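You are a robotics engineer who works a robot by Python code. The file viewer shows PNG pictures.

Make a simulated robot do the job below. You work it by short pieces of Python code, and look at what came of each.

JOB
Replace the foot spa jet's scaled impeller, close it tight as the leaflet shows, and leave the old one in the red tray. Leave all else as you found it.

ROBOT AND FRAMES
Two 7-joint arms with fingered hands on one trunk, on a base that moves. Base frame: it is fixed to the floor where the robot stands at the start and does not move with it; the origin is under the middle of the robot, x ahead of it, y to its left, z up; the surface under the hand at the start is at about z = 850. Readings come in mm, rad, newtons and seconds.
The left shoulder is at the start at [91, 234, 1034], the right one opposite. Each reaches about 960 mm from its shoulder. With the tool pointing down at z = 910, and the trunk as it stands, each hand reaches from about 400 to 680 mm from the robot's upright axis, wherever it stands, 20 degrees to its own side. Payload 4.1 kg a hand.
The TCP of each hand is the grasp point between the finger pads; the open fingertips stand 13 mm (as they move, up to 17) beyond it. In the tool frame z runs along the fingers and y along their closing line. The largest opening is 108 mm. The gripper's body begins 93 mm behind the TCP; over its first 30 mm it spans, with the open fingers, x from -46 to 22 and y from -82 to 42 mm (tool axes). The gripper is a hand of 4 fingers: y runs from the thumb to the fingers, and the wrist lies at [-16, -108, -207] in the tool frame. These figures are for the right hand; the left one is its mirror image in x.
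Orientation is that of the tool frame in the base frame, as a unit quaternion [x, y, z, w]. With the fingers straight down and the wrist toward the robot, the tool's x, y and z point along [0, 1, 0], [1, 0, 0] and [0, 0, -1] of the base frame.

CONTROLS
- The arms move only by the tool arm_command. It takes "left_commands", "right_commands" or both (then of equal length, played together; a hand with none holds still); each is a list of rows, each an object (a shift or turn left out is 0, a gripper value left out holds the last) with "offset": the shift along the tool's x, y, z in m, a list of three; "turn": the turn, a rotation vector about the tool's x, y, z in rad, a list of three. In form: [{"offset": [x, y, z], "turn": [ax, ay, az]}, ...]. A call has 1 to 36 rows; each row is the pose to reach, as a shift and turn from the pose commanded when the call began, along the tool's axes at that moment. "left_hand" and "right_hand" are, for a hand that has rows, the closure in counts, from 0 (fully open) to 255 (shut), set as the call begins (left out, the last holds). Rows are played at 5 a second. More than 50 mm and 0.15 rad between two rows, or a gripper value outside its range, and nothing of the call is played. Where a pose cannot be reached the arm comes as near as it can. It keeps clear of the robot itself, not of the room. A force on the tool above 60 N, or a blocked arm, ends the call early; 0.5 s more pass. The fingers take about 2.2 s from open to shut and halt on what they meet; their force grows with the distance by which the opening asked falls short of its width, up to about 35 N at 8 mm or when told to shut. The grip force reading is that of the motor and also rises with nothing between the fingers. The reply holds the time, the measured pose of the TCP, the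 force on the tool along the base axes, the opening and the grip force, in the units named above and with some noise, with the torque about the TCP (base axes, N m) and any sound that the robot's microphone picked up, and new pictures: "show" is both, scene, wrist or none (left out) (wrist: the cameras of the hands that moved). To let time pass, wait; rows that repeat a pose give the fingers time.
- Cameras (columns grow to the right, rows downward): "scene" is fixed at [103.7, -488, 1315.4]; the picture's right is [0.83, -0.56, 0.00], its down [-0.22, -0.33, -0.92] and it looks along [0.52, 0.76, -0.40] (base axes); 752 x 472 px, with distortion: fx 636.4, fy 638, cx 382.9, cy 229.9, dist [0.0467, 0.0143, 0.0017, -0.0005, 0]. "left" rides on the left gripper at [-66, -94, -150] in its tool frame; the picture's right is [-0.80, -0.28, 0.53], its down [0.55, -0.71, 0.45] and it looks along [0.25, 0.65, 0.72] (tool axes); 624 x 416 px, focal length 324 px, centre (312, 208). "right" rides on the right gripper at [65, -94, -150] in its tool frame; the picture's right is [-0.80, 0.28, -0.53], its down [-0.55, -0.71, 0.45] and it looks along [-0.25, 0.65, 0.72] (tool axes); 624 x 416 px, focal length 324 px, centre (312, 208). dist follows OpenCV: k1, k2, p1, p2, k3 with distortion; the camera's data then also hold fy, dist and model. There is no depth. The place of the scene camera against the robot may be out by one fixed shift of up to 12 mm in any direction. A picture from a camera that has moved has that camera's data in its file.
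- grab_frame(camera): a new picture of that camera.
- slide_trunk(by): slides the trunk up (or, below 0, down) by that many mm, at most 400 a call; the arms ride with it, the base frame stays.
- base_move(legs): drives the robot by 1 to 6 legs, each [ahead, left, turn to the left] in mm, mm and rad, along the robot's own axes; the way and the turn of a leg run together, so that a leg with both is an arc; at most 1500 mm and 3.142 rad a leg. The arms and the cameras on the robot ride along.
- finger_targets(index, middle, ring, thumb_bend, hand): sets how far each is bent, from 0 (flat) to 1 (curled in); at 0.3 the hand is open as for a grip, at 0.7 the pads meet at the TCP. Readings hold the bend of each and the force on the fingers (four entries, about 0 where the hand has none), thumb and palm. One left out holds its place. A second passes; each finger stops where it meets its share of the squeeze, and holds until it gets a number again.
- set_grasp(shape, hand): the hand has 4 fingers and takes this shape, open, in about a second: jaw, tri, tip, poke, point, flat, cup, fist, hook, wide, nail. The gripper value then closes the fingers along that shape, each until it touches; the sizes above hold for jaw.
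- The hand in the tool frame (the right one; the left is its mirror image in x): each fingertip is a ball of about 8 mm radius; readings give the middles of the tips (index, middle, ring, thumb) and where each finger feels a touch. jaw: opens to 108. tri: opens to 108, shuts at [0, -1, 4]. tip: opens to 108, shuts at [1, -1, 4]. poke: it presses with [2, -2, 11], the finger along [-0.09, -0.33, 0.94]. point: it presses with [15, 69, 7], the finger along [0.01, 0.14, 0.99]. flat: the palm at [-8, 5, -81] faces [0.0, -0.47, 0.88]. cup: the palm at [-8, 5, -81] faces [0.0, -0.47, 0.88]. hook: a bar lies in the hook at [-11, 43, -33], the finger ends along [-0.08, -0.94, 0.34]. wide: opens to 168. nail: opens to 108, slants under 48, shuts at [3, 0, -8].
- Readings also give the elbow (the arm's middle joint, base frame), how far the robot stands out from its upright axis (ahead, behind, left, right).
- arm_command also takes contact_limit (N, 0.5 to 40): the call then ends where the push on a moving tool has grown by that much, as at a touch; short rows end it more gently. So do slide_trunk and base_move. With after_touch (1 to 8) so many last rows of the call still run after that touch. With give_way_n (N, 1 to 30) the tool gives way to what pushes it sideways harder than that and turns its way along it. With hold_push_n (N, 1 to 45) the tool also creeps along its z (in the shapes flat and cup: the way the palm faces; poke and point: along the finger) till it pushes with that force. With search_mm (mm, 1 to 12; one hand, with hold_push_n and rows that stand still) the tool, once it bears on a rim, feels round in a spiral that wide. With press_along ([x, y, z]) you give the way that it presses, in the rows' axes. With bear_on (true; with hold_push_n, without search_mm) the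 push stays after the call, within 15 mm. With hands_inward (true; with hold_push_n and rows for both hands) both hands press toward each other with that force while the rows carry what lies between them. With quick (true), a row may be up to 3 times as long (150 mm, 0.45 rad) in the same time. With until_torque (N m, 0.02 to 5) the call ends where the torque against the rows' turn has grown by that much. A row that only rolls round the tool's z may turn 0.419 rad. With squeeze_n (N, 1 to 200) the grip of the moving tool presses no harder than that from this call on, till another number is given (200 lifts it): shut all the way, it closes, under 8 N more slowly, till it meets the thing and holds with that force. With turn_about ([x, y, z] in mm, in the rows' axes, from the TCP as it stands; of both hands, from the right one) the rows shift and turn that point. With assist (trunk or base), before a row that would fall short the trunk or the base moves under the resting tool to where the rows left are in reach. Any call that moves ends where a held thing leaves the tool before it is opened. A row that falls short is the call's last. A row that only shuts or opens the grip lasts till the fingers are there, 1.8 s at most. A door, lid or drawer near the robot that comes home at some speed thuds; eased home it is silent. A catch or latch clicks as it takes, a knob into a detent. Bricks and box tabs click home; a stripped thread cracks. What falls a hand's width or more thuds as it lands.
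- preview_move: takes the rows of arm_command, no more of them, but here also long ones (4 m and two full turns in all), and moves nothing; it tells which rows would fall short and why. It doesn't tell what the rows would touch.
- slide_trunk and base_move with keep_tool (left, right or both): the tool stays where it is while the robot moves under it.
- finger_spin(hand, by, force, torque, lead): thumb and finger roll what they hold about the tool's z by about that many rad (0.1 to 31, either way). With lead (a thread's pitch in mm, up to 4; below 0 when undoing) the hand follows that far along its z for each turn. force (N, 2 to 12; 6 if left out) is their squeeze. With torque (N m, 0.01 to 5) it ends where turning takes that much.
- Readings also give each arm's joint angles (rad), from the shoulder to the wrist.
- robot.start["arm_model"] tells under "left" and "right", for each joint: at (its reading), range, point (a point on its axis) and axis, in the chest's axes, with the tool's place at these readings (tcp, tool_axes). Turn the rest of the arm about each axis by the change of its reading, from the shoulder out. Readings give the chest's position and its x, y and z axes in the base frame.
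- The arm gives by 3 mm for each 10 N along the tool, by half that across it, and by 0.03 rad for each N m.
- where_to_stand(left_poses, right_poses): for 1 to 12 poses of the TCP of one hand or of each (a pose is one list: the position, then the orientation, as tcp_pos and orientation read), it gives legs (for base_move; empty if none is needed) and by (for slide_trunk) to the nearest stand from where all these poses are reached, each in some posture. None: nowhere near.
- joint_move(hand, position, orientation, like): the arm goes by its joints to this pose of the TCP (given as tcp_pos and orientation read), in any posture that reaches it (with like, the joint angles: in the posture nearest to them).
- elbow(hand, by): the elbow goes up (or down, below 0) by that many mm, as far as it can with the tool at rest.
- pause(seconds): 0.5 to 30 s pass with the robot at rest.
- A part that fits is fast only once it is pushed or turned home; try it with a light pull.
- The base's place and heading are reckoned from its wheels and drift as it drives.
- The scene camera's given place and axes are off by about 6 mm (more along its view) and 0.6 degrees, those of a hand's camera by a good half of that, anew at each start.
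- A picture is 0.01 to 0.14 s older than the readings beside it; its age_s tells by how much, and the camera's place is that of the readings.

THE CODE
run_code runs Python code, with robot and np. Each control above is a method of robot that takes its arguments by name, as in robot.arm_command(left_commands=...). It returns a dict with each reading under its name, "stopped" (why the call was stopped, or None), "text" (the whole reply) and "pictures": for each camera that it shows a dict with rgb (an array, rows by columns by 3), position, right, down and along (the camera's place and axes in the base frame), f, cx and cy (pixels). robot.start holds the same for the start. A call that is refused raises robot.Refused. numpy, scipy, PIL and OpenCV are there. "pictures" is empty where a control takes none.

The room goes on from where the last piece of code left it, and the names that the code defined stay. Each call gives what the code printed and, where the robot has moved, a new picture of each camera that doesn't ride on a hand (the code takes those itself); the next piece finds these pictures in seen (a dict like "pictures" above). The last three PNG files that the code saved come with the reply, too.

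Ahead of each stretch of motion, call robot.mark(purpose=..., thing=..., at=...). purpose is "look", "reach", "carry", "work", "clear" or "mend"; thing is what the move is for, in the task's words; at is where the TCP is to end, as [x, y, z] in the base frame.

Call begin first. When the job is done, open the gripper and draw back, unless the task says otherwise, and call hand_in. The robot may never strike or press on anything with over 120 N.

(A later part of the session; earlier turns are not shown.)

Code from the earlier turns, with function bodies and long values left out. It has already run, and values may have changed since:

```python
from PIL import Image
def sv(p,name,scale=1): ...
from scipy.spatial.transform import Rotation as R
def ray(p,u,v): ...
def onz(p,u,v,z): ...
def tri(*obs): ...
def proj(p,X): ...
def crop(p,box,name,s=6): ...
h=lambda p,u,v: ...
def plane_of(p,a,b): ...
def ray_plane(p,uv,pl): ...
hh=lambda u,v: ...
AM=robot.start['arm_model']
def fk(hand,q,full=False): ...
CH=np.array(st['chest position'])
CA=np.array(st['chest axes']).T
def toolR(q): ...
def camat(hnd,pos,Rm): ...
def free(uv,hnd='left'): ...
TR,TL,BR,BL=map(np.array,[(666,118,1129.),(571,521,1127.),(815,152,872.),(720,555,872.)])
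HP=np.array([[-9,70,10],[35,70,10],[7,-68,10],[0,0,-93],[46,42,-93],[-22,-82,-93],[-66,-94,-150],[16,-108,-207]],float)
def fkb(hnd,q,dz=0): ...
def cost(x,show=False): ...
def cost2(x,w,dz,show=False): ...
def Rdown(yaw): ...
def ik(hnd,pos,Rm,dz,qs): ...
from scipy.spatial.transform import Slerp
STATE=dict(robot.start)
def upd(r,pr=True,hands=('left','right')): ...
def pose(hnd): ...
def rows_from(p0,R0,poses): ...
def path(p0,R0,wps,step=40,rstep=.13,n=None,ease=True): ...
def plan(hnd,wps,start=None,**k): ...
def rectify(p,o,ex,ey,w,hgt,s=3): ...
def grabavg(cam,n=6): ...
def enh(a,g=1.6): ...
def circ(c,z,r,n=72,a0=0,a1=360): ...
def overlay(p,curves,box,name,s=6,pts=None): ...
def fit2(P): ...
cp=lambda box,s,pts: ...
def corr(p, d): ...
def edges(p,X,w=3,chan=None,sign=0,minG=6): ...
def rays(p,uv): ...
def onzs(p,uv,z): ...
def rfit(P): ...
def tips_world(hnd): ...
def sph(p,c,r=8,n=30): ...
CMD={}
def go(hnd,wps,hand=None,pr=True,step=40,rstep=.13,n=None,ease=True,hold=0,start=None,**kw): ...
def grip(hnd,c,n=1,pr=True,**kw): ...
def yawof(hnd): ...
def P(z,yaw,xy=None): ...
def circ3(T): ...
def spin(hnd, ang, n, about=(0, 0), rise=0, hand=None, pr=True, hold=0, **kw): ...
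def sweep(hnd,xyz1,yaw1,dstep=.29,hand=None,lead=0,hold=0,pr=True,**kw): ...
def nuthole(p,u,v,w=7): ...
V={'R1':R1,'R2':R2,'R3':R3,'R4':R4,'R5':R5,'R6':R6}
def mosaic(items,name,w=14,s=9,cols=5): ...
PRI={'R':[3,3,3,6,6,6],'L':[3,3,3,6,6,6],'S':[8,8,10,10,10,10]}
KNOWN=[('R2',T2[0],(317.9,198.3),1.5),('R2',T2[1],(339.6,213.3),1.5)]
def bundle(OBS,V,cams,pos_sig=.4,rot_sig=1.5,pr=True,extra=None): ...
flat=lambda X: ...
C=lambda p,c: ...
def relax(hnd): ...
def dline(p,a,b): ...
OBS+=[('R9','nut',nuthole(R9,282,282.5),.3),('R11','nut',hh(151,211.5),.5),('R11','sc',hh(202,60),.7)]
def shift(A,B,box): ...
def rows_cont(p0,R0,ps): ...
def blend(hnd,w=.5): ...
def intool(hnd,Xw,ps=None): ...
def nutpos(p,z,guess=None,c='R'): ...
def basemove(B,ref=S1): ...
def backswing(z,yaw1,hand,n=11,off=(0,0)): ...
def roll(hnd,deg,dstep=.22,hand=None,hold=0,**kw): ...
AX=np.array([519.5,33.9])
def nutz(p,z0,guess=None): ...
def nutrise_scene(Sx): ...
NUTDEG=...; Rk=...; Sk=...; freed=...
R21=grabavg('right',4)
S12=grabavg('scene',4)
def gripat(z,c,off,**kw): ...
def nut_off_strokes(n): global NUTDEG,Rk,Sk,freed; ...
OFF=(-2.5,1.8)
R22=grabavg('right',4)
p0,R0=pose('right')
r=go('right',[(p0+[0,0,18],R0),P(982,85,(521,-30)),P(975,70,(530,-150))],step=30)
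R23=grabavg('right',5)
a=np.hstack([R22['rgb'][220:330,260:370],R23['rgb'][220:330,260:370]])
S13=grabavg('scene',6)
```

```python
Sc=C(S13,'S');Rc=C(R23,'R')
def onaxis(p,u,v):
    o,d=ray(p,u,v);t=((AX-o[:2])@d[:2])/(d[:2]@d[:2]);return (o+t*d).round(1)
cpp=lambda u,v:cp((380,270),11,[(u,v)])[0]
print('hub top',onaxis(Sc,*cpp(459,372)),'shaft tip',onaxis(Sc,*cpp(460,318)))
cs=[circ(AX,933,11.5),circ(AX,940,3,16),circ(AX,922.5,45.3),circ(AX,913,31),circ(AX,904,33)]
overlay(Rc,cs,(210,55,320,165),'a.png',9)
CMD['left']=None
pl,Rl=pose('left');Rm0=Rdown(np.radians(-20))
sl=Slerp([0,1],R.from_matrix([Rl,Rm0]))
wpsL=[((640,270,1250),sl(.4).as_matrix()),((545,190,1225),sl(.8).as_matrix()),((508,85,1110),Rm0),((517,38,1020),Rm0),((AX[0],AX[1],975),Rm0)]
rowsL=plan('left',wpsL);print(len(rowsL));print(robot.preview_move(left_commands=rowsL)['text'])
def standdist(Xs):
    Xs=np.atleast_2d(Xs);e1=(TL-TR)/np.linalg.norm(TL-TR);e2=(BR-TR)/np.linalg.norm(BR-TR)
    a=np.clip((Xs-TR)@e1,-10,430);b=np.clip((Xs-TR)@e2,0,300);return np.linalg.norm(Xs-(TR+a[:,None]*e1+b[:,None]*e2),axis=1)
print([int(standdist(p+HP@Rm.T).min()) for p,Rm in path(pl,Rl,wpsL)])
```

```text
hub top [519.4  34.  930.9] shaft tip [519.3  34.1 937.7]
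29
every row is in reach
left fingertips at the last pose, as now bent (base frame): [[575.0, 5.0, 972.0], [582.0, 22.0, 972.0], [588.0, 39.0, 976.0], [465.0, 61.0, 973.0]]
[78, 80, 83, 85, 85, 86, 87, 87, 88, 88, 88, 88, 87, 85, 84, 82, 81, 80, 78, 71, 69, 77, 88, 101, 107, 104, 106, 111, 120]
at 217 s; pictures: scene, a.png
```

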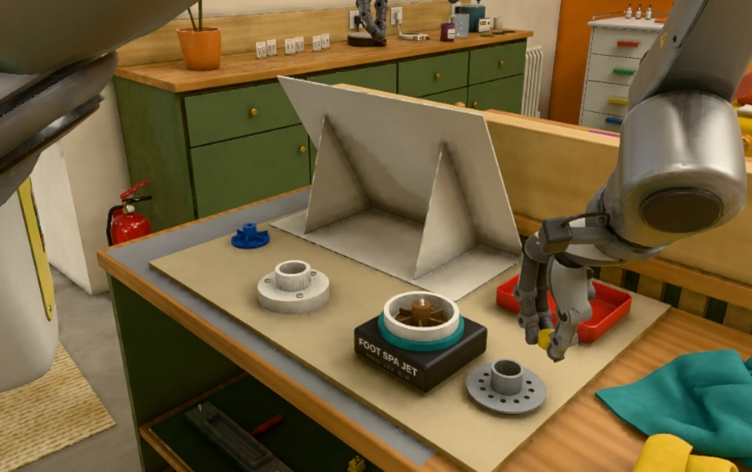

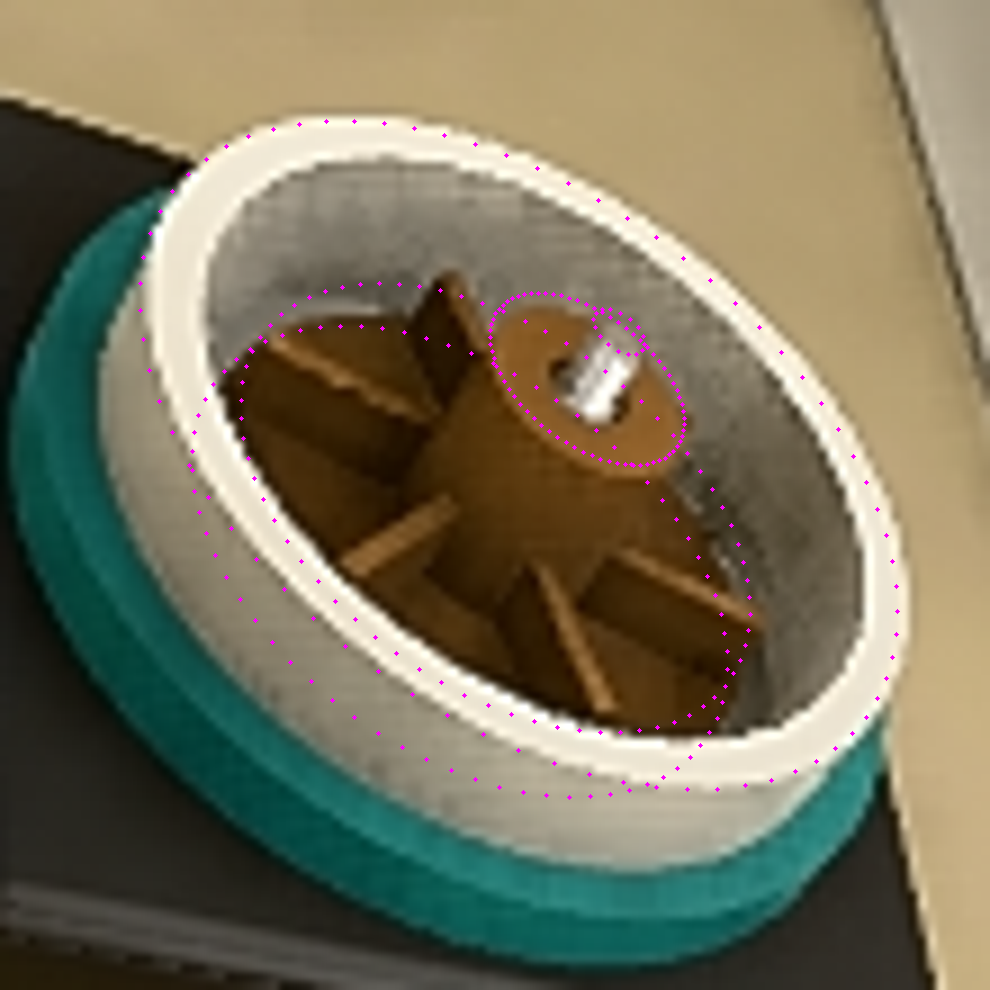

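```python
robot.mark(purpose='reach',thing="the scaled impeller",at=[519.5,34,929])
r=upd(robot.set_grasp(shape='tri',hand='left'),False)
CMD['left']=None
r=go('left',wpsL,hand=155);blend('left',.4)
print(r['left_fingertips'],r['left_elbow'],r['right_tcp_pos'],r['right_finger forces'])
L2=grabavg('left',6);sv(L2,'l.png',2);TL2=tips_world('left');L2pose=pose('left')
R24=grabavg('right',4);S14=grabavg('scene',4)
Lc=C(L2,'L')
overlay(Lc,[circ(AX,931.3,11.5),circ(AX,938,3,16),circ(AX,922.5,45.5)]+[sph(Lc,t,7) for t in TL2],(270,190,450,390),'a.png',5)
```

```text
t 225.2 stopped: None
  left [522.3, 33.4, 976.1] [0.819, 0.573, 0.0, 0.0] F [1.5, -0.3, -0.6] T [0.01, -0.01, 0.0] open 40.1 grip 0.1 q [1.735, 0.782, -2.119, 2.328, 0.44, -1.016, 2.061]
   right_touch [[3.7, 10.3, 3.5], [-7.1, 12.7, 4.1], None, [-2.1, -9.7, 2.2]]
   left joints allow a turn about the tool's z of [6.283, -1.396]
[[-9.1, 28.0, 4.1], [9.4, 29.1, 4.4], [26.9, -7.1, -59.6], [1.9, -30.0, 3.1]] [440.7, 367.0, 1380.0] [530.1, -149.0, 975.4] [2.5, 7.5, 0.1, 0.0, 7.3, 0.0]
at 225 s; pictures: scene, l.png, a.png
```

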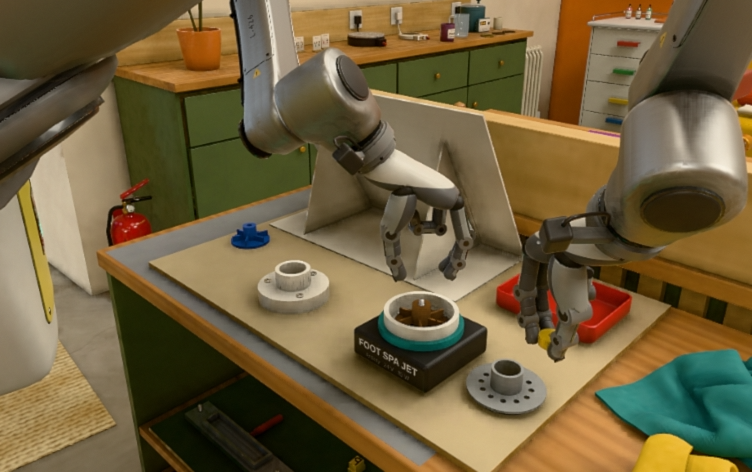

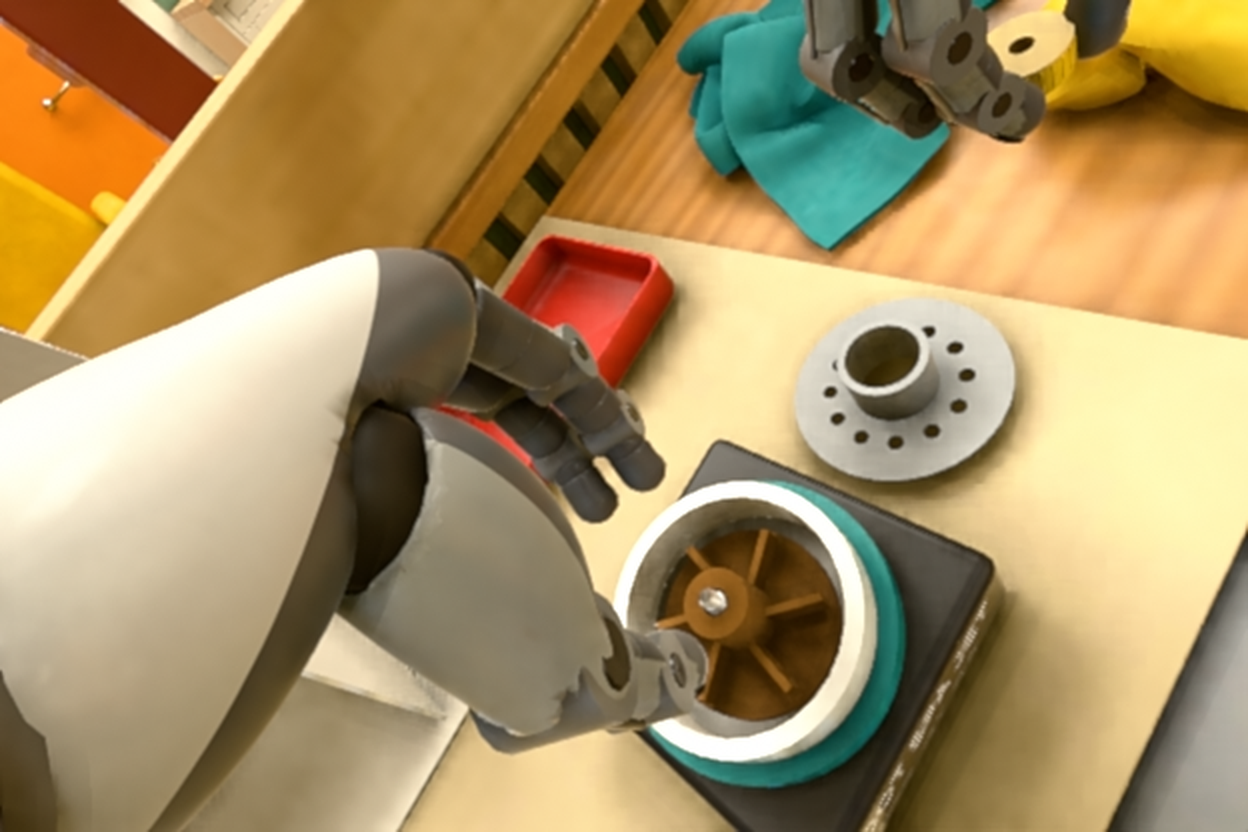

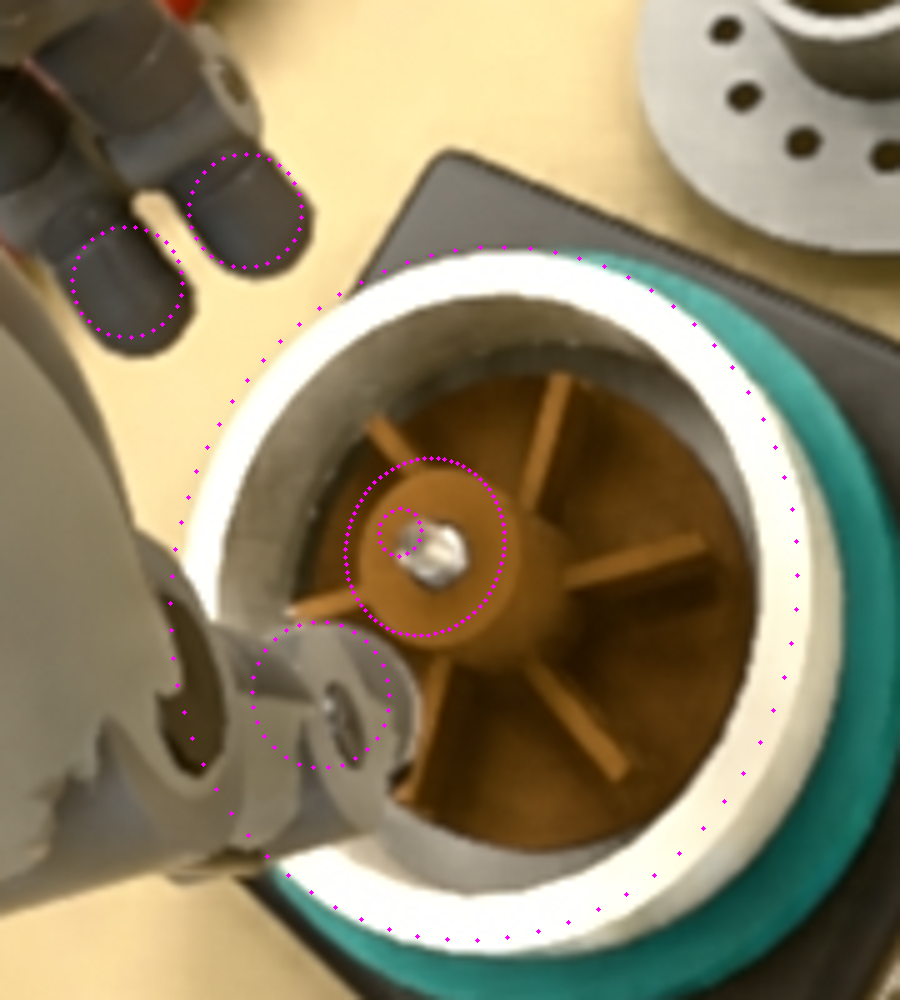

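```python
V['L2']=L2
KNOWN+=[('L2',TL2[0],(320.2,233.2),1.3),('L2',TL2[1],(296.8,249.0),1.3),('L2',np.r_[AX,931.3],(357.0,300.8),1.0)]
OBS+=[('L2','cloth',hh(829,247),.8),('L2','mat',hh(548,215),1.5)]
D,X=bundle(OBS,V,PRI,extra=flat,pr=False);print(D,X['imp'])
def PL(z,yaw,xy=None,off=(1.5,1.2)):
    xy=AX if xy is None else xy;Rm=Rdown(np.radians(yaw));return (np.r_[xy[0],xy[1],z]-Rm@np.r_[off,0],Rm)
r=go('left',[PL(929,-20)],step=14,hand=165);blend('left',.4)
L3=grabavg('left',4)
r=grip('left',228,2,squeeze_n=15)
L4=grabavg('left',4);R25=grabavg('right',4);OLDgrip=pose('left')
a=np.hstack([L3['rgb'][215:325,255:365],L4['rgb'][215:325,255:365]]);Image.fromarray(a).resize((1540,770),Image.BICUBIC).save('a.png')
crop(R25,(210,40,330,165),'b.png',7)
```

```text
{'R': array([-1.1,  5. , -3.5, -0. ,  2.5, -1.6]), 'L': array([-3.2, -4.4,  2.8, -6.9,  0.7, -1.6]), 'S': array([ 1. , -4.8, -6. , -8.6,  5.7,  1.1])} [481.3 466.2 889.4]
t 226.5 stopped: None
  left [518.9, 34.0, 928.5] [0.819, 0.574, 0.0, -0.001] F [0.0, -0.8, 0.8] T [0.0, 0.01, 0.01] open 38.1 grip 0.1 q [1.621, 0.731, -2.136, 2.264, 0.339, -1.042, 2.086]
   right_touch [[3.5, 10.1, 3.3], [-8.2, 13.2, 3.9], None, [-2.4, -10.0, 1.8]]
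   left joints allow a turn about the tool's z of [6.283, -1.396]
t 228.2 stopped: None
  left [518.5, 34.0, 928.2] [0.82, 0.573, 0.0, 0.0] F [-0.5, 0.9, 0.1] T [0.01, 0.02, 0.02] open 16.3 grip 14.5 q [1.62, 0.731, -2.136, 2.264, 0.337, -1.042, 2.086]
   left_mean force [-0.26, 0.06, 0.1]
   left_touch [[-5.8, 8.9, 3.3], [7.0, 10.6, 3.4], None, [0.5, -10.0, 3.3]]
   right_mean force [-0.08, 0.24, -0.01]
   right_touch [[4.8, 10.7, 4.0], [-7.8, 13.2, 4.4], None, [-1.1, -10.6, 1.4]]
   left joints allow a turn about the tool's z of [6.283, -1.396]
  tips [[-8.2, 12.9, 2.9], [9.2, 15.8, 3.6], [27.1, -5.3, -67.9], [0.2, -14.6, 4.0]] ff [4.4, 8.5, 0.0, 0.0, 13.2, 0.1]
at 228 s; pictures: scene, a.png, b.png
```

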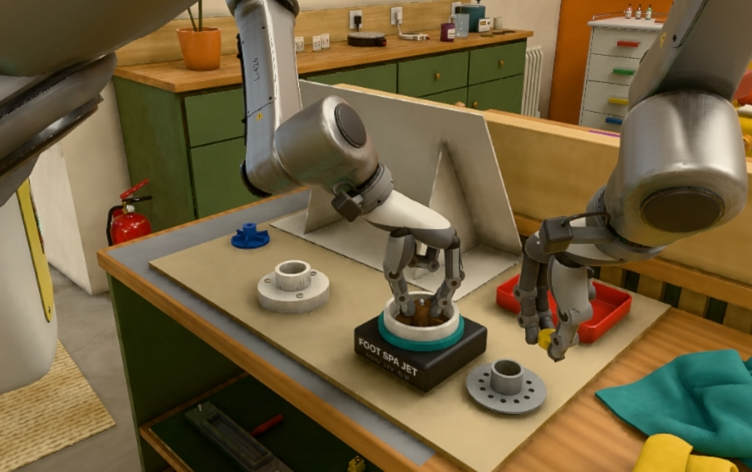

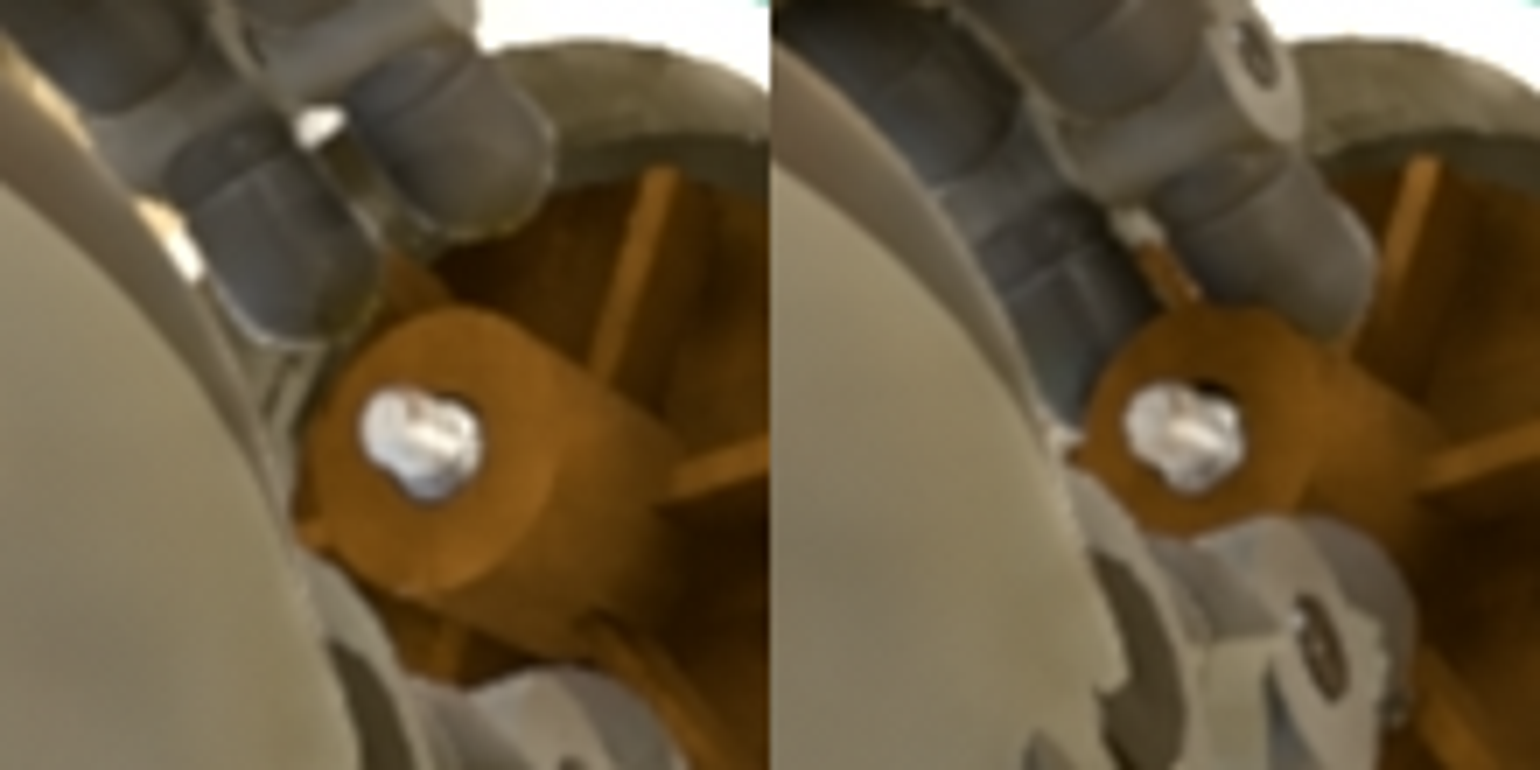

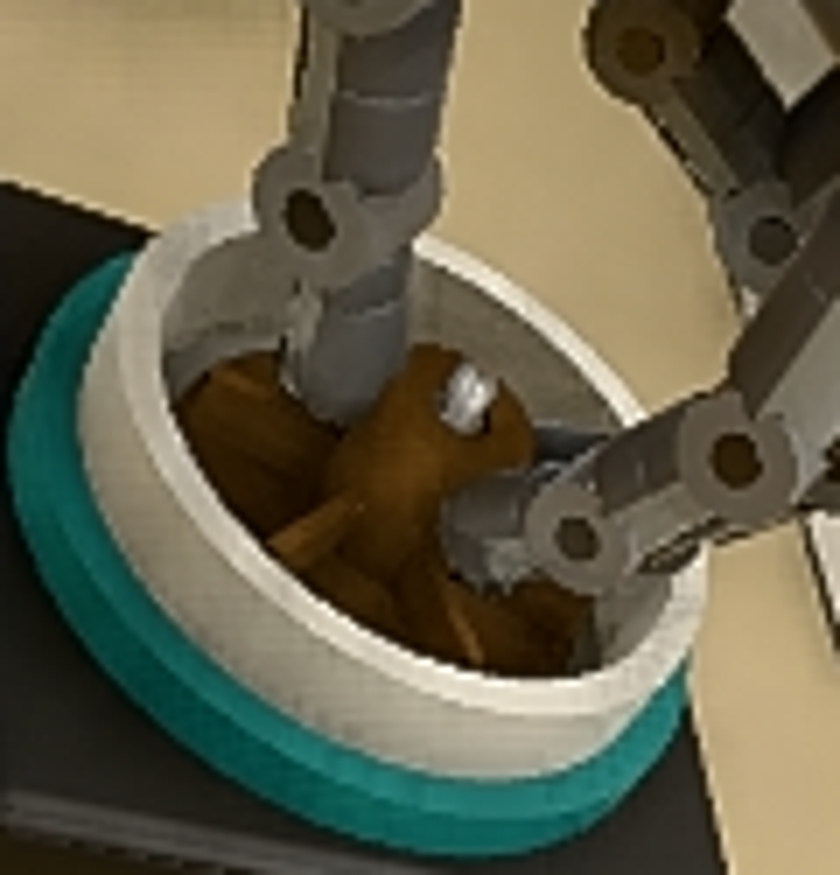

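```python
robot.mark(purpose='work',thing="the scaled impeller",at=[518.5,34,976])
p0,R0=CMD['left']
r=go('left',[(p0+[0,0,48],R0)],step=5,ease=False,contact_limit=6);blend('left',.4)
print(r['left_fingertips'],r['left_finger forces'])
L5=grabavg('left',4);R26=grabavg('right',5);S15=grabavg('scene',5)
crop(L5,(270,200,450,390),'a.png',5);crop(R26,(210,20,340,165),'b.png',7);crop(S15,(370,230,480,350),'c.png',8)
```

```text
t 230.7 stopped: None
  left [519.4, 33.3, 976.9] [0.82, 0.573, 0.0, 0.001] F [0.9, -0.7, -0.8] T [-0.02, 0.03, -0.01] open 14.9 grip 15.3 q [1.74, 0.78, -2.121, 2.337, 0.44, -1.021, 2.066]
   left_touch [[-6.2, 9.2, 3.0], [6.9, 11.1, 4.4], None, [1.2, -10.7, 2.2]]
   right_touch [[4.4, 9.5, 4.0], [-8.4, 13.3, 2.6], None, [-2.1, -10.6, 3.5]]
   left joints allow a turn about the tool's z of [6.283, -1.396]
[[-9.4, 12.4, 3.0], [9.2, 15.8, 3.6], [26.5, -4.6, -71.3], [0.2, -14.6, 4.0]] [4.7, 8.8, 0.0, 0.0, 12.9, 0.1]
at 231 s; pictures: scene, a.png, b.png, c.png
```

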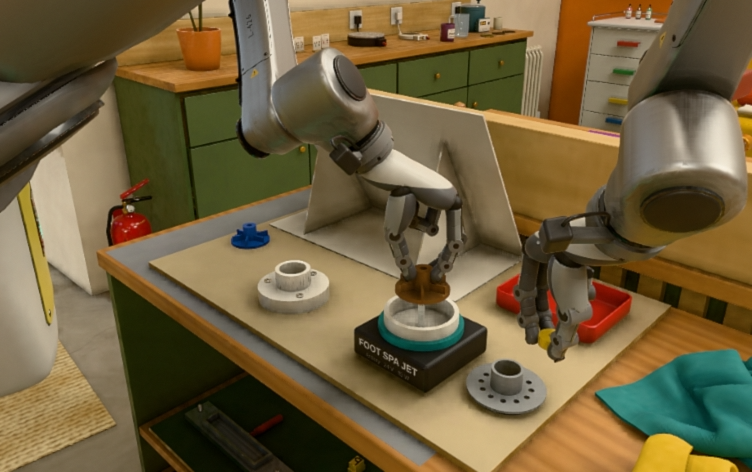

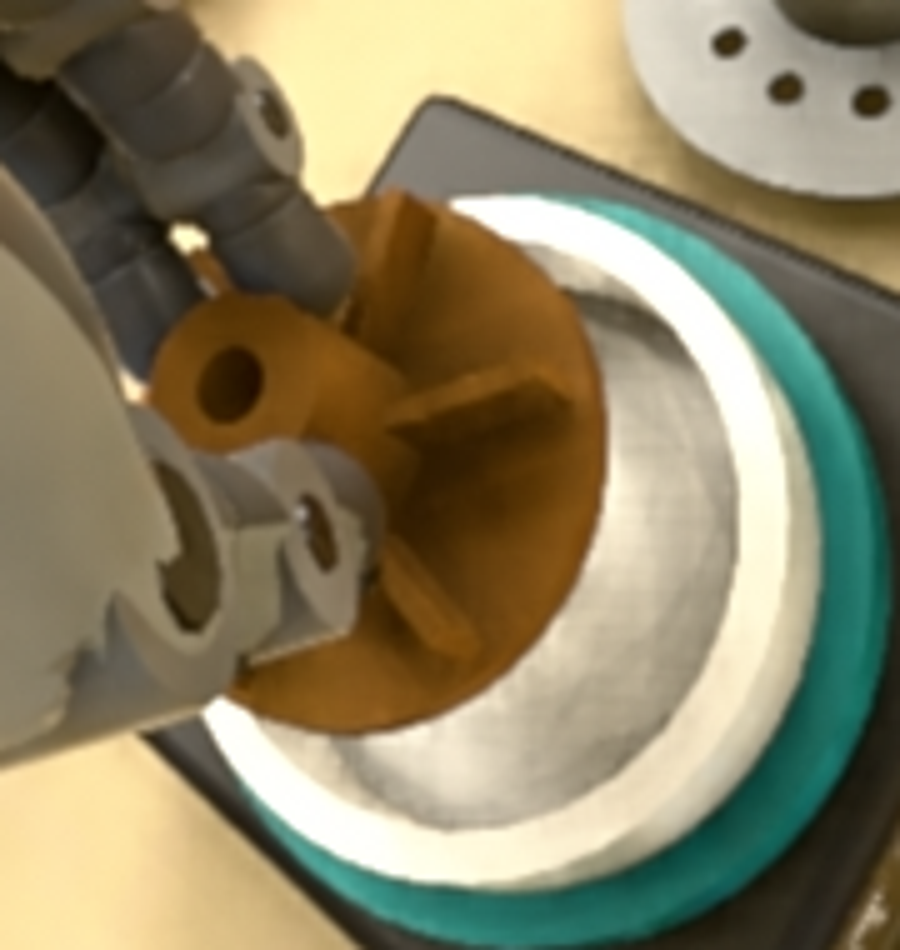

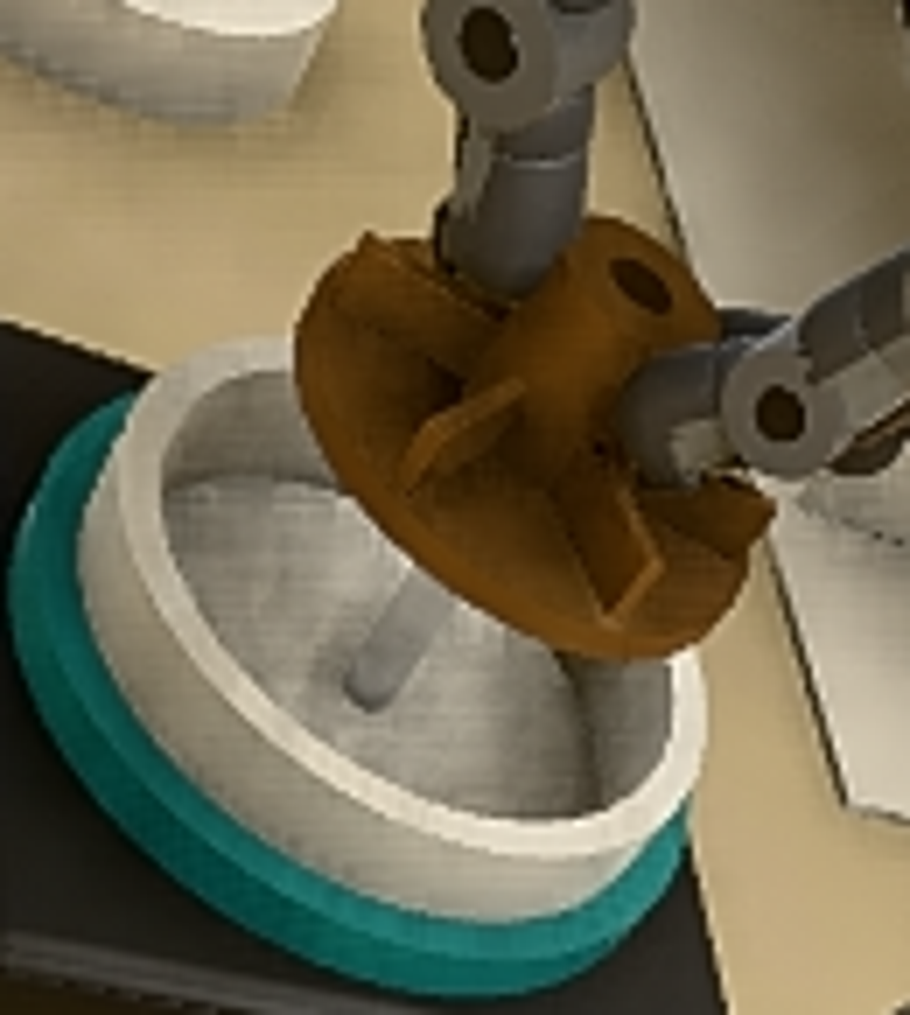

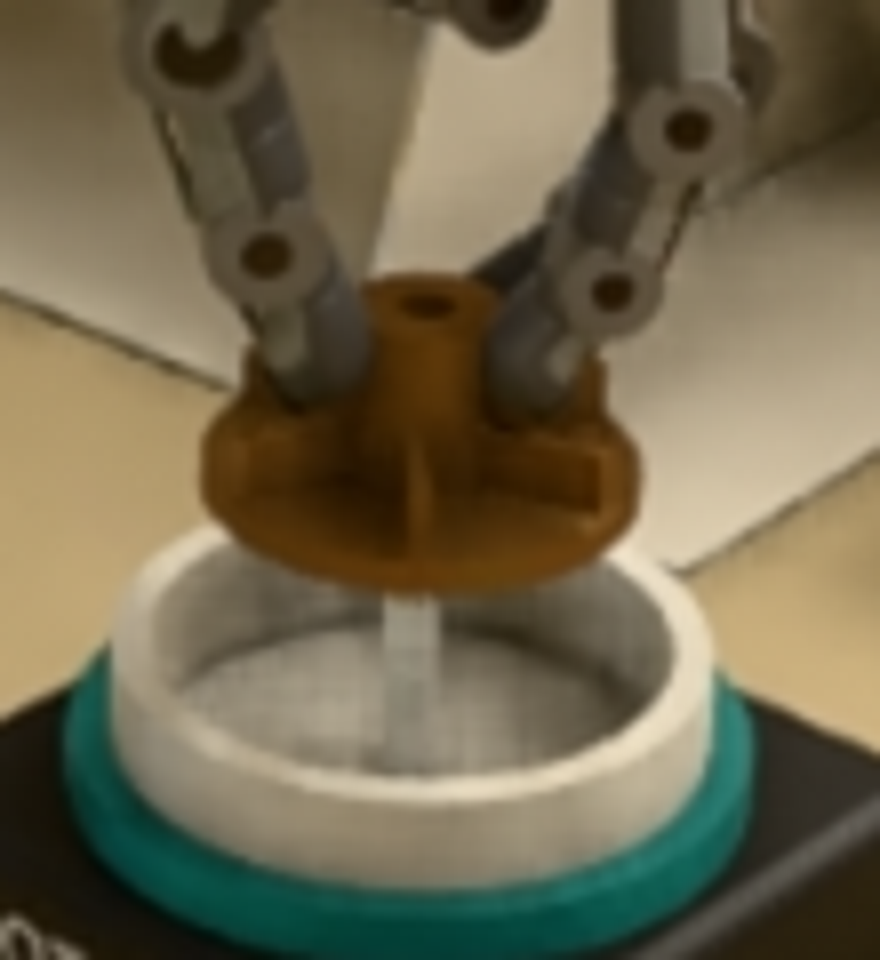

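```python
def chestdz(): return STATE['chest position'][2]-CH[2]
def armpts(hnd,q,dz):
    m=AM[hnd];Rm=np.eye(3);t=np.zeros(3);pts=[];axs=[]
    for i in range(7):
        a=np.array(m['axis'][i]);a=a/np.linalg.norm(a);p=np.array(m['point'][i]);pts.append(Rm@p+t);axs.append(Rm@a)
        Ri=R.from_rotvec(a*(q[i]-m['at'][i])).as_matrix();t=Rm@(p-Ri@p)+t;Rm=Rm@Ri
    o=CH+[3,0,dz-4];pts=[o+CA@p for p in pts];axs=[CA@a for a in axs]
    w5=pts[4]+axs[4]*((pts[5]-pts[4])@axs[4]);e=pts[4]+axs[4]*((pts[3]-pts[4])@axs[4])
    return np.array([e+(w5-e)*a for a in np.linspace(0,1,10)]+[pts[5],pts[6]])
HPR=HP*[-1,1,1]
HB=np.array([[x,y,z] for x in(-22,46) for y in(-82,-20,42) for z in(-93,-130)]+[[-66,-94,-150],[0,45,-40],[0,-45,-40],[0,0,10]],float)
def check(hnd,ps):
    q=np.array(STATE[hnd+'_joint angles']);dz=chestdz();oth='right' if hnd=='left' else 'left';po,Ro=pose(oth)
    mir=lambda hn:HB*([-1,1,1] if hn=='right' else [1,1,1])
    O=np.vstack([po+mir(oth)@Ro.T,armpts(oth,STATE[oth+'_joint angles'],dz)]);out=[]
    for p,Rm in ps:
        q,e=ik(hnd,p,Rm,dz,q);A=armpts(hnd,q,dz);H=p+mir(hnd)@Rm.T
        out.append((int(standdist(A).min()),int(standdist(H).min()),int(np.linalg.norm(np.vstack([A,H])[:,None]-O[None],axis=2).min())))
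    print('arm-stand, hand-stand, to other arm:',out,np.round(q,2).tolist())
TR_=np.array([748.,-3.])
wpsL=[((545,30,984),Rdown(np.radians(-20))),((680,0,965),Rdown(np.radians(-8))),((742,-3,935),Rdown(np.radians(12))),((748,-3,902),Rdown(np.radians(15)))]
ps=path(*CMD['left'],wpsL,step=32);check('left',ps)
print(robot.preview_move(left_commands=rows_from(*CMD['left'],ps))['text'])
```

```text
arm-stand, hand-stand, to other arm: [(198, 92, 108), (181, 78, 115), (160, 66, 107), (137, 62, 83), (116, 68, 66), (102, 65, 71), (98, 67, 64), (104, 73, 72), (113, 78, 85), (112, 81, 90), (111, 79, 95)] [1.63, 0.35, -2.07, 1.39, 1.01, -0.94, 2.04]
every row is in reach
left fingertips at the last pose, as now bent (base frame): [[762.0, -9.0, 899.0], [760.0, 10.0, 898.0], [735.0, 22.0, 973.0], [732.0, -7.0, 899.0]]
at 231 s; pictures: scene
```

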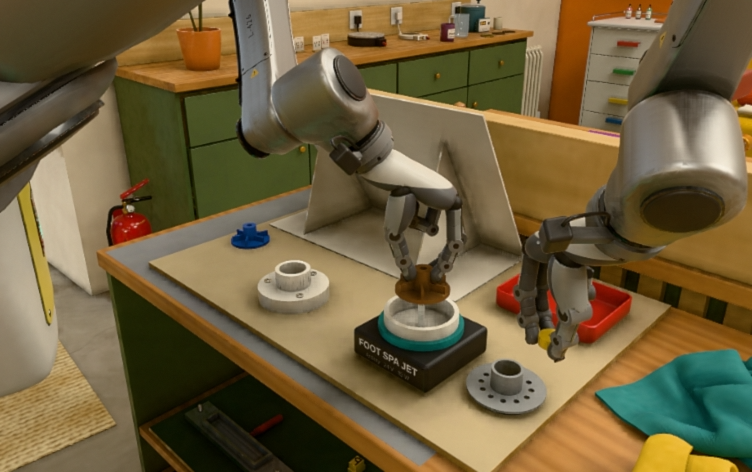

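```python
robot.mark(purpose='carry',thing="the scaled impeller",at=[748,-8,892])
wpsL=[((545,30,984),Rdown(np.radians(-20))),((680,-2,965),Rdown(np.radians(-8))),((742,-8,935),Rdown(np.radians(12))),((748,-8,903),Rdown(np.radians(15)))]
r=go('left',wpsL,step=30);blend('left',.5);print(r['left_elbow'])
p0,R0=CMD['left']
r=go('left',[(p0-[0,0,18],R0)],step=3,ease=False,contact_limit=2.5)
L6=grabavg('left',3);sv(L6,'l.png',2)
R27=grabavg('right',5);crop(R27,(210,50,330,170),'b.png',8)
```

```text
t 233.5 stopped: None
  left [748.1, -9.2, 902.8] [0.61, 0.792, 0.0, -0.002] F [-0.1, -1.0, -0.5] T [0.0, -0.01, 0.0] open 15.0 grip 15.1 q [1.644, 0.349, -2.07, 1.419, 1.009, -0.953, 2.056]
   left_touch [[-6.5, 9.2, 3.0], [6.4, 10.5, 4.2], None, [1.2, -9.7, 2.6]]
   right_touch [[4.1, 9.4, 4.2], [-8.0, 13.2, 3.7], None, [-1.7, -9.4, 1.6]]
   left joints allow a turn about the tool's z of [1.92, -1.047]
[474.8, 218.8, 1299.4]
t 235.3 stopped: stopped in row 6 (left hand): the force on the tool changed by as much as was asked; the commanded pose now lies on the row's line, as far along as the tool got
  left [746.9, -8.2, 891.8] [0.61, 0.792, 0.0, -0.002] F [0.4, -0.8, 0.5] T [0.01, 0.01, 0.0] open 14.8 grip 14.1 q [1.62, 0.339, -2.07, 1.398, 0.991, -0.951, 2.058]
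   left_touch [[-6.2, 8.6, 3.3], [6.5, 11.0, 4.2], None, [1.5, -9.3, 2.5]]
   right_touch [[3.8, 10.0, 3.5], [-8.5, 14.0, 3.9], None, [-1.3, -10.2, 2.7]]
   left joints allow a turn about the tool's z of [1.92, -1.047]
   stopped in row 6 (left hand) the force on the tool changed by as much as was asked; the commanded pose now lies on the row's line, as far along as the tool got
at 235 s; pictures: scene, l.png, b.png
```

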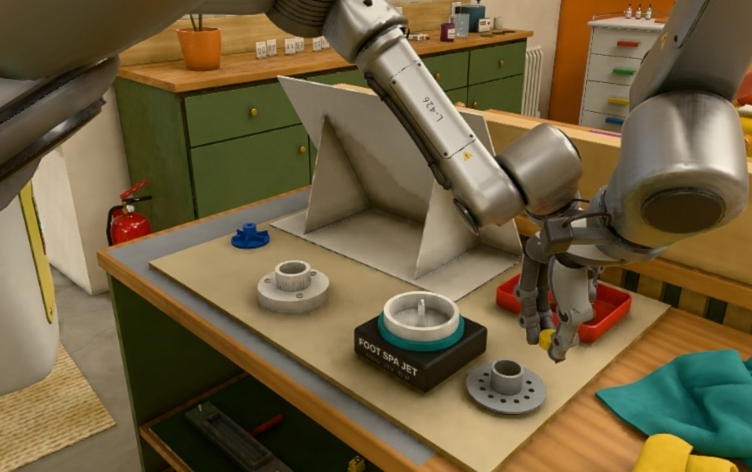

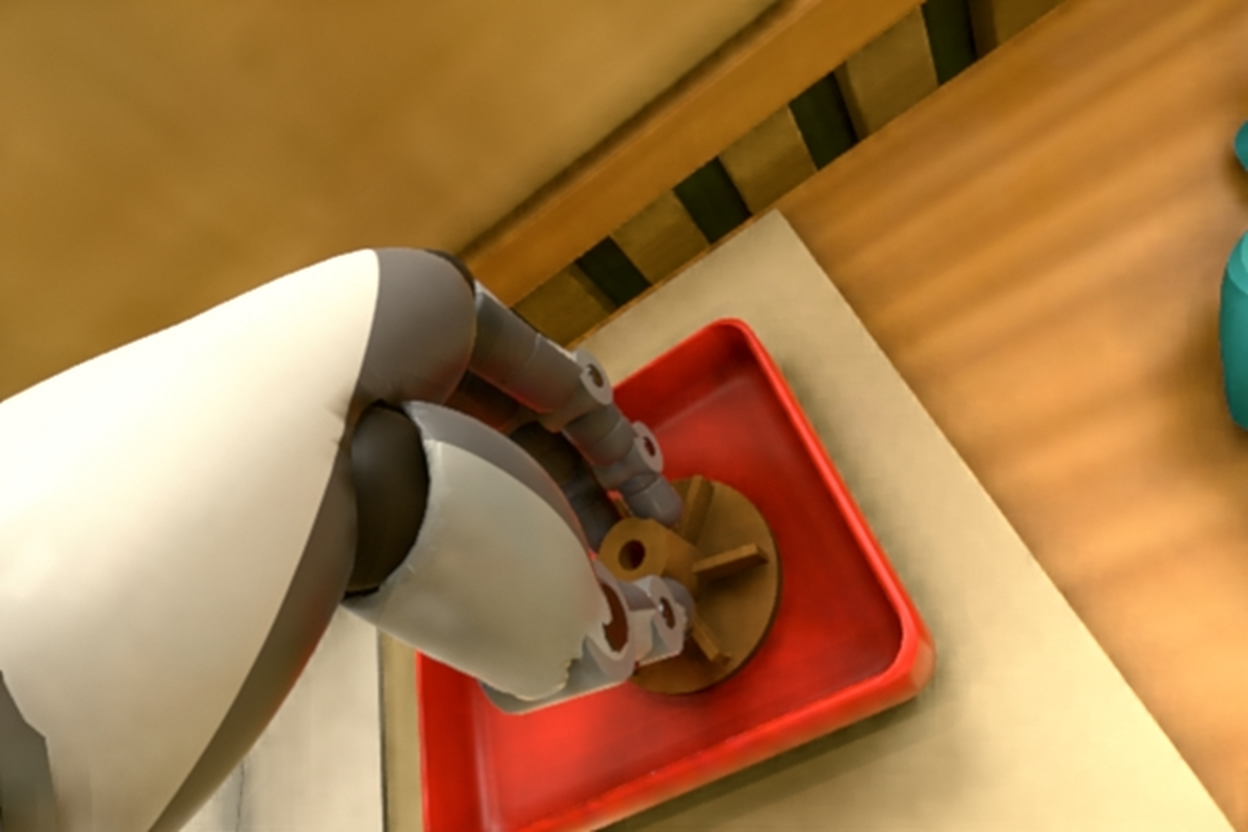

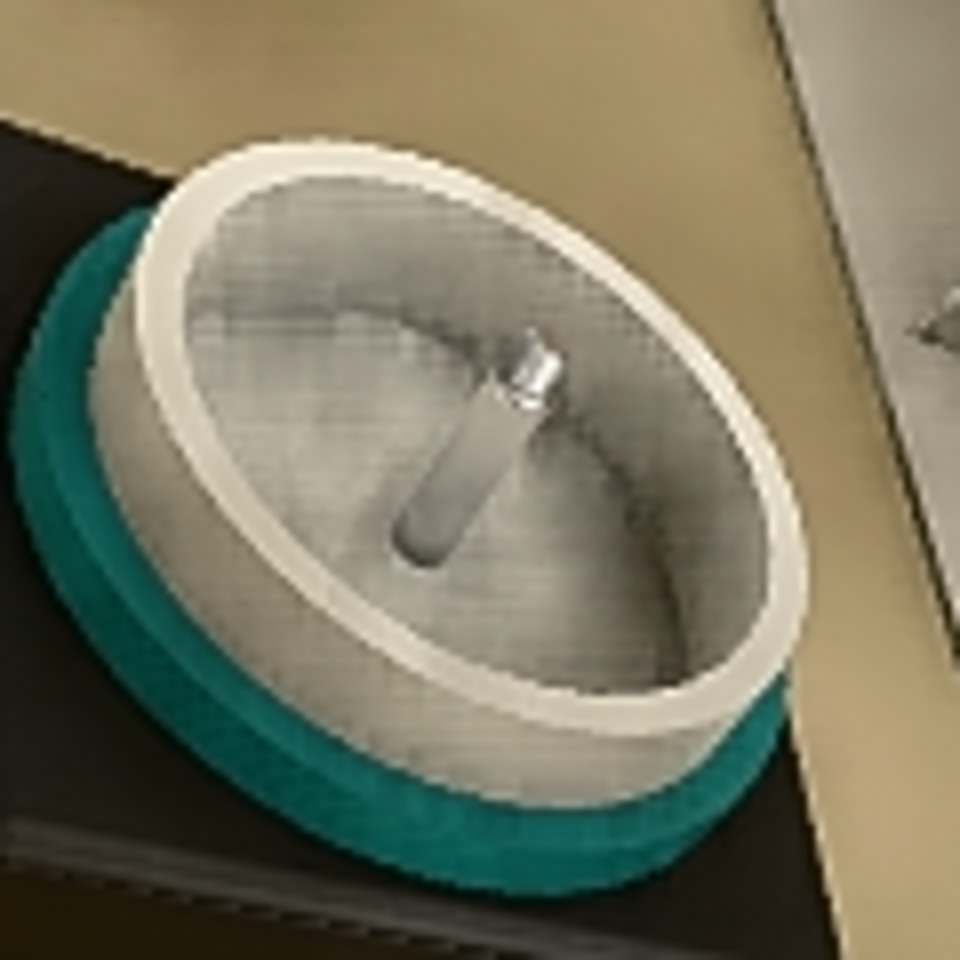

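```python
robot.mark(purpose='clear',thing="the scaled impeller",at=[747,-8,935])
r=grip('left',160,1,pr=False)
CMD['left']=None;p0,R0=pose('left')
NEW=X['imp'][:2].copy()
Y=lambda d:Rdown(np.radians(d))
wpsL=[(p0+[0,0,30],R0),((680,-2,965),Y(-8)),((560,35,985),Y(-18)),((480,200,985),Y(-15)),((476,400,965),Y(-10)),((NEW[0],NEW[1],930),Y(-10))]
ps=path(p0,R0,wpsL,step=40);check('left',ps)
print(robot.preview_move(left_commands=rows_from(p0,R0,ps))['text'][:200])
```

```text
arm-stand, hand-stand, to other arm: [(115, 85, 91), (114, 85, 88), (114, 81, 80), (106, 76, 68), (101, 71, 63), (101, 67, 73), (114, 68, 66), (138, 62, 81), (167, 66, 117), (188, 76, 131), (205, 92, 156), (217, 103, 197), (220, 107, 242), (216, 102, 284), (209, 94, 324), (202, 88, 362), (195, 82, 398), (188, 76, 430), (183, 73, 458), (178, 70, 483), (172, 69, 504), (167, 70, 523), (164, 71, 541)] [1.49, 1.75, -2.39, 2.06, -0.15, -0.24, 1.85]
every row is in reach
left fingertips at the last pose, as now bent (base frame): [[505.0, 451.0, 924.0], [508.0, 469.0, 924.0], [475.0, 493.0, 988.0], [451.0, 472.0, 925.0]]
at 237 s; pictures: scene
```

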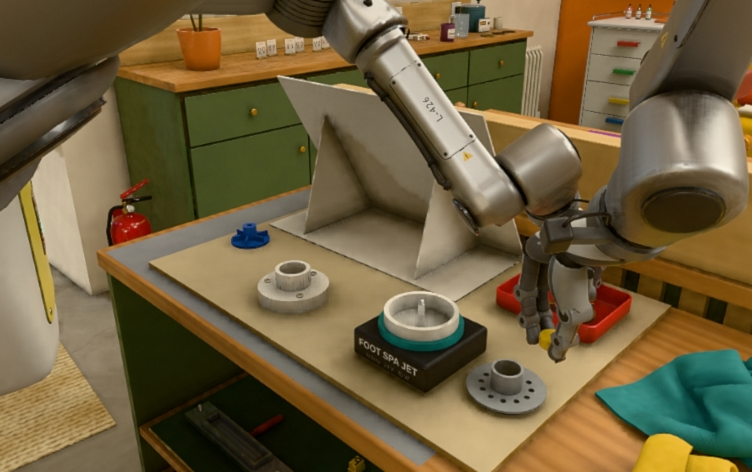

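```python
robot.mark(purpose='reach',thing="the new impeller",at=[481,466,889])
r=go('left',wpsL,step=40);blend('left',.5);print(r['left_elbow'])
L7=grabavg('left',6);Lc=C(L7,'L');sv(L7,'l.png',2)
overlay(Lc,[circ(NEW,892,11.5),circ(NEW,864,33)],(290,220,430,370),'a.png',6)
```

```text
t 242.8 stopped: None
  left [478.5, 466.0, 927.8] [0.765, 0.644, 0.0, 0.003] F [0.2, -0.8, 0.0] T [-0.02, -0.01, -0.02] open 40.5 grip 0.1 q [1.248, 1.78, -2.129, 2.107, -0.044, -0.272, 1.716]
   right_touch [[3.5, 9.4, 4.3], [-8.1, 13.4, 4.0], None, [-1.8, -10.3, 3.0]]
   left joints allow a turn about the tool's z of [6.109, -1.92]
[144.8, 608.3, 1361.2]
at 243 s; pictures: scene, l.png, a.png
```

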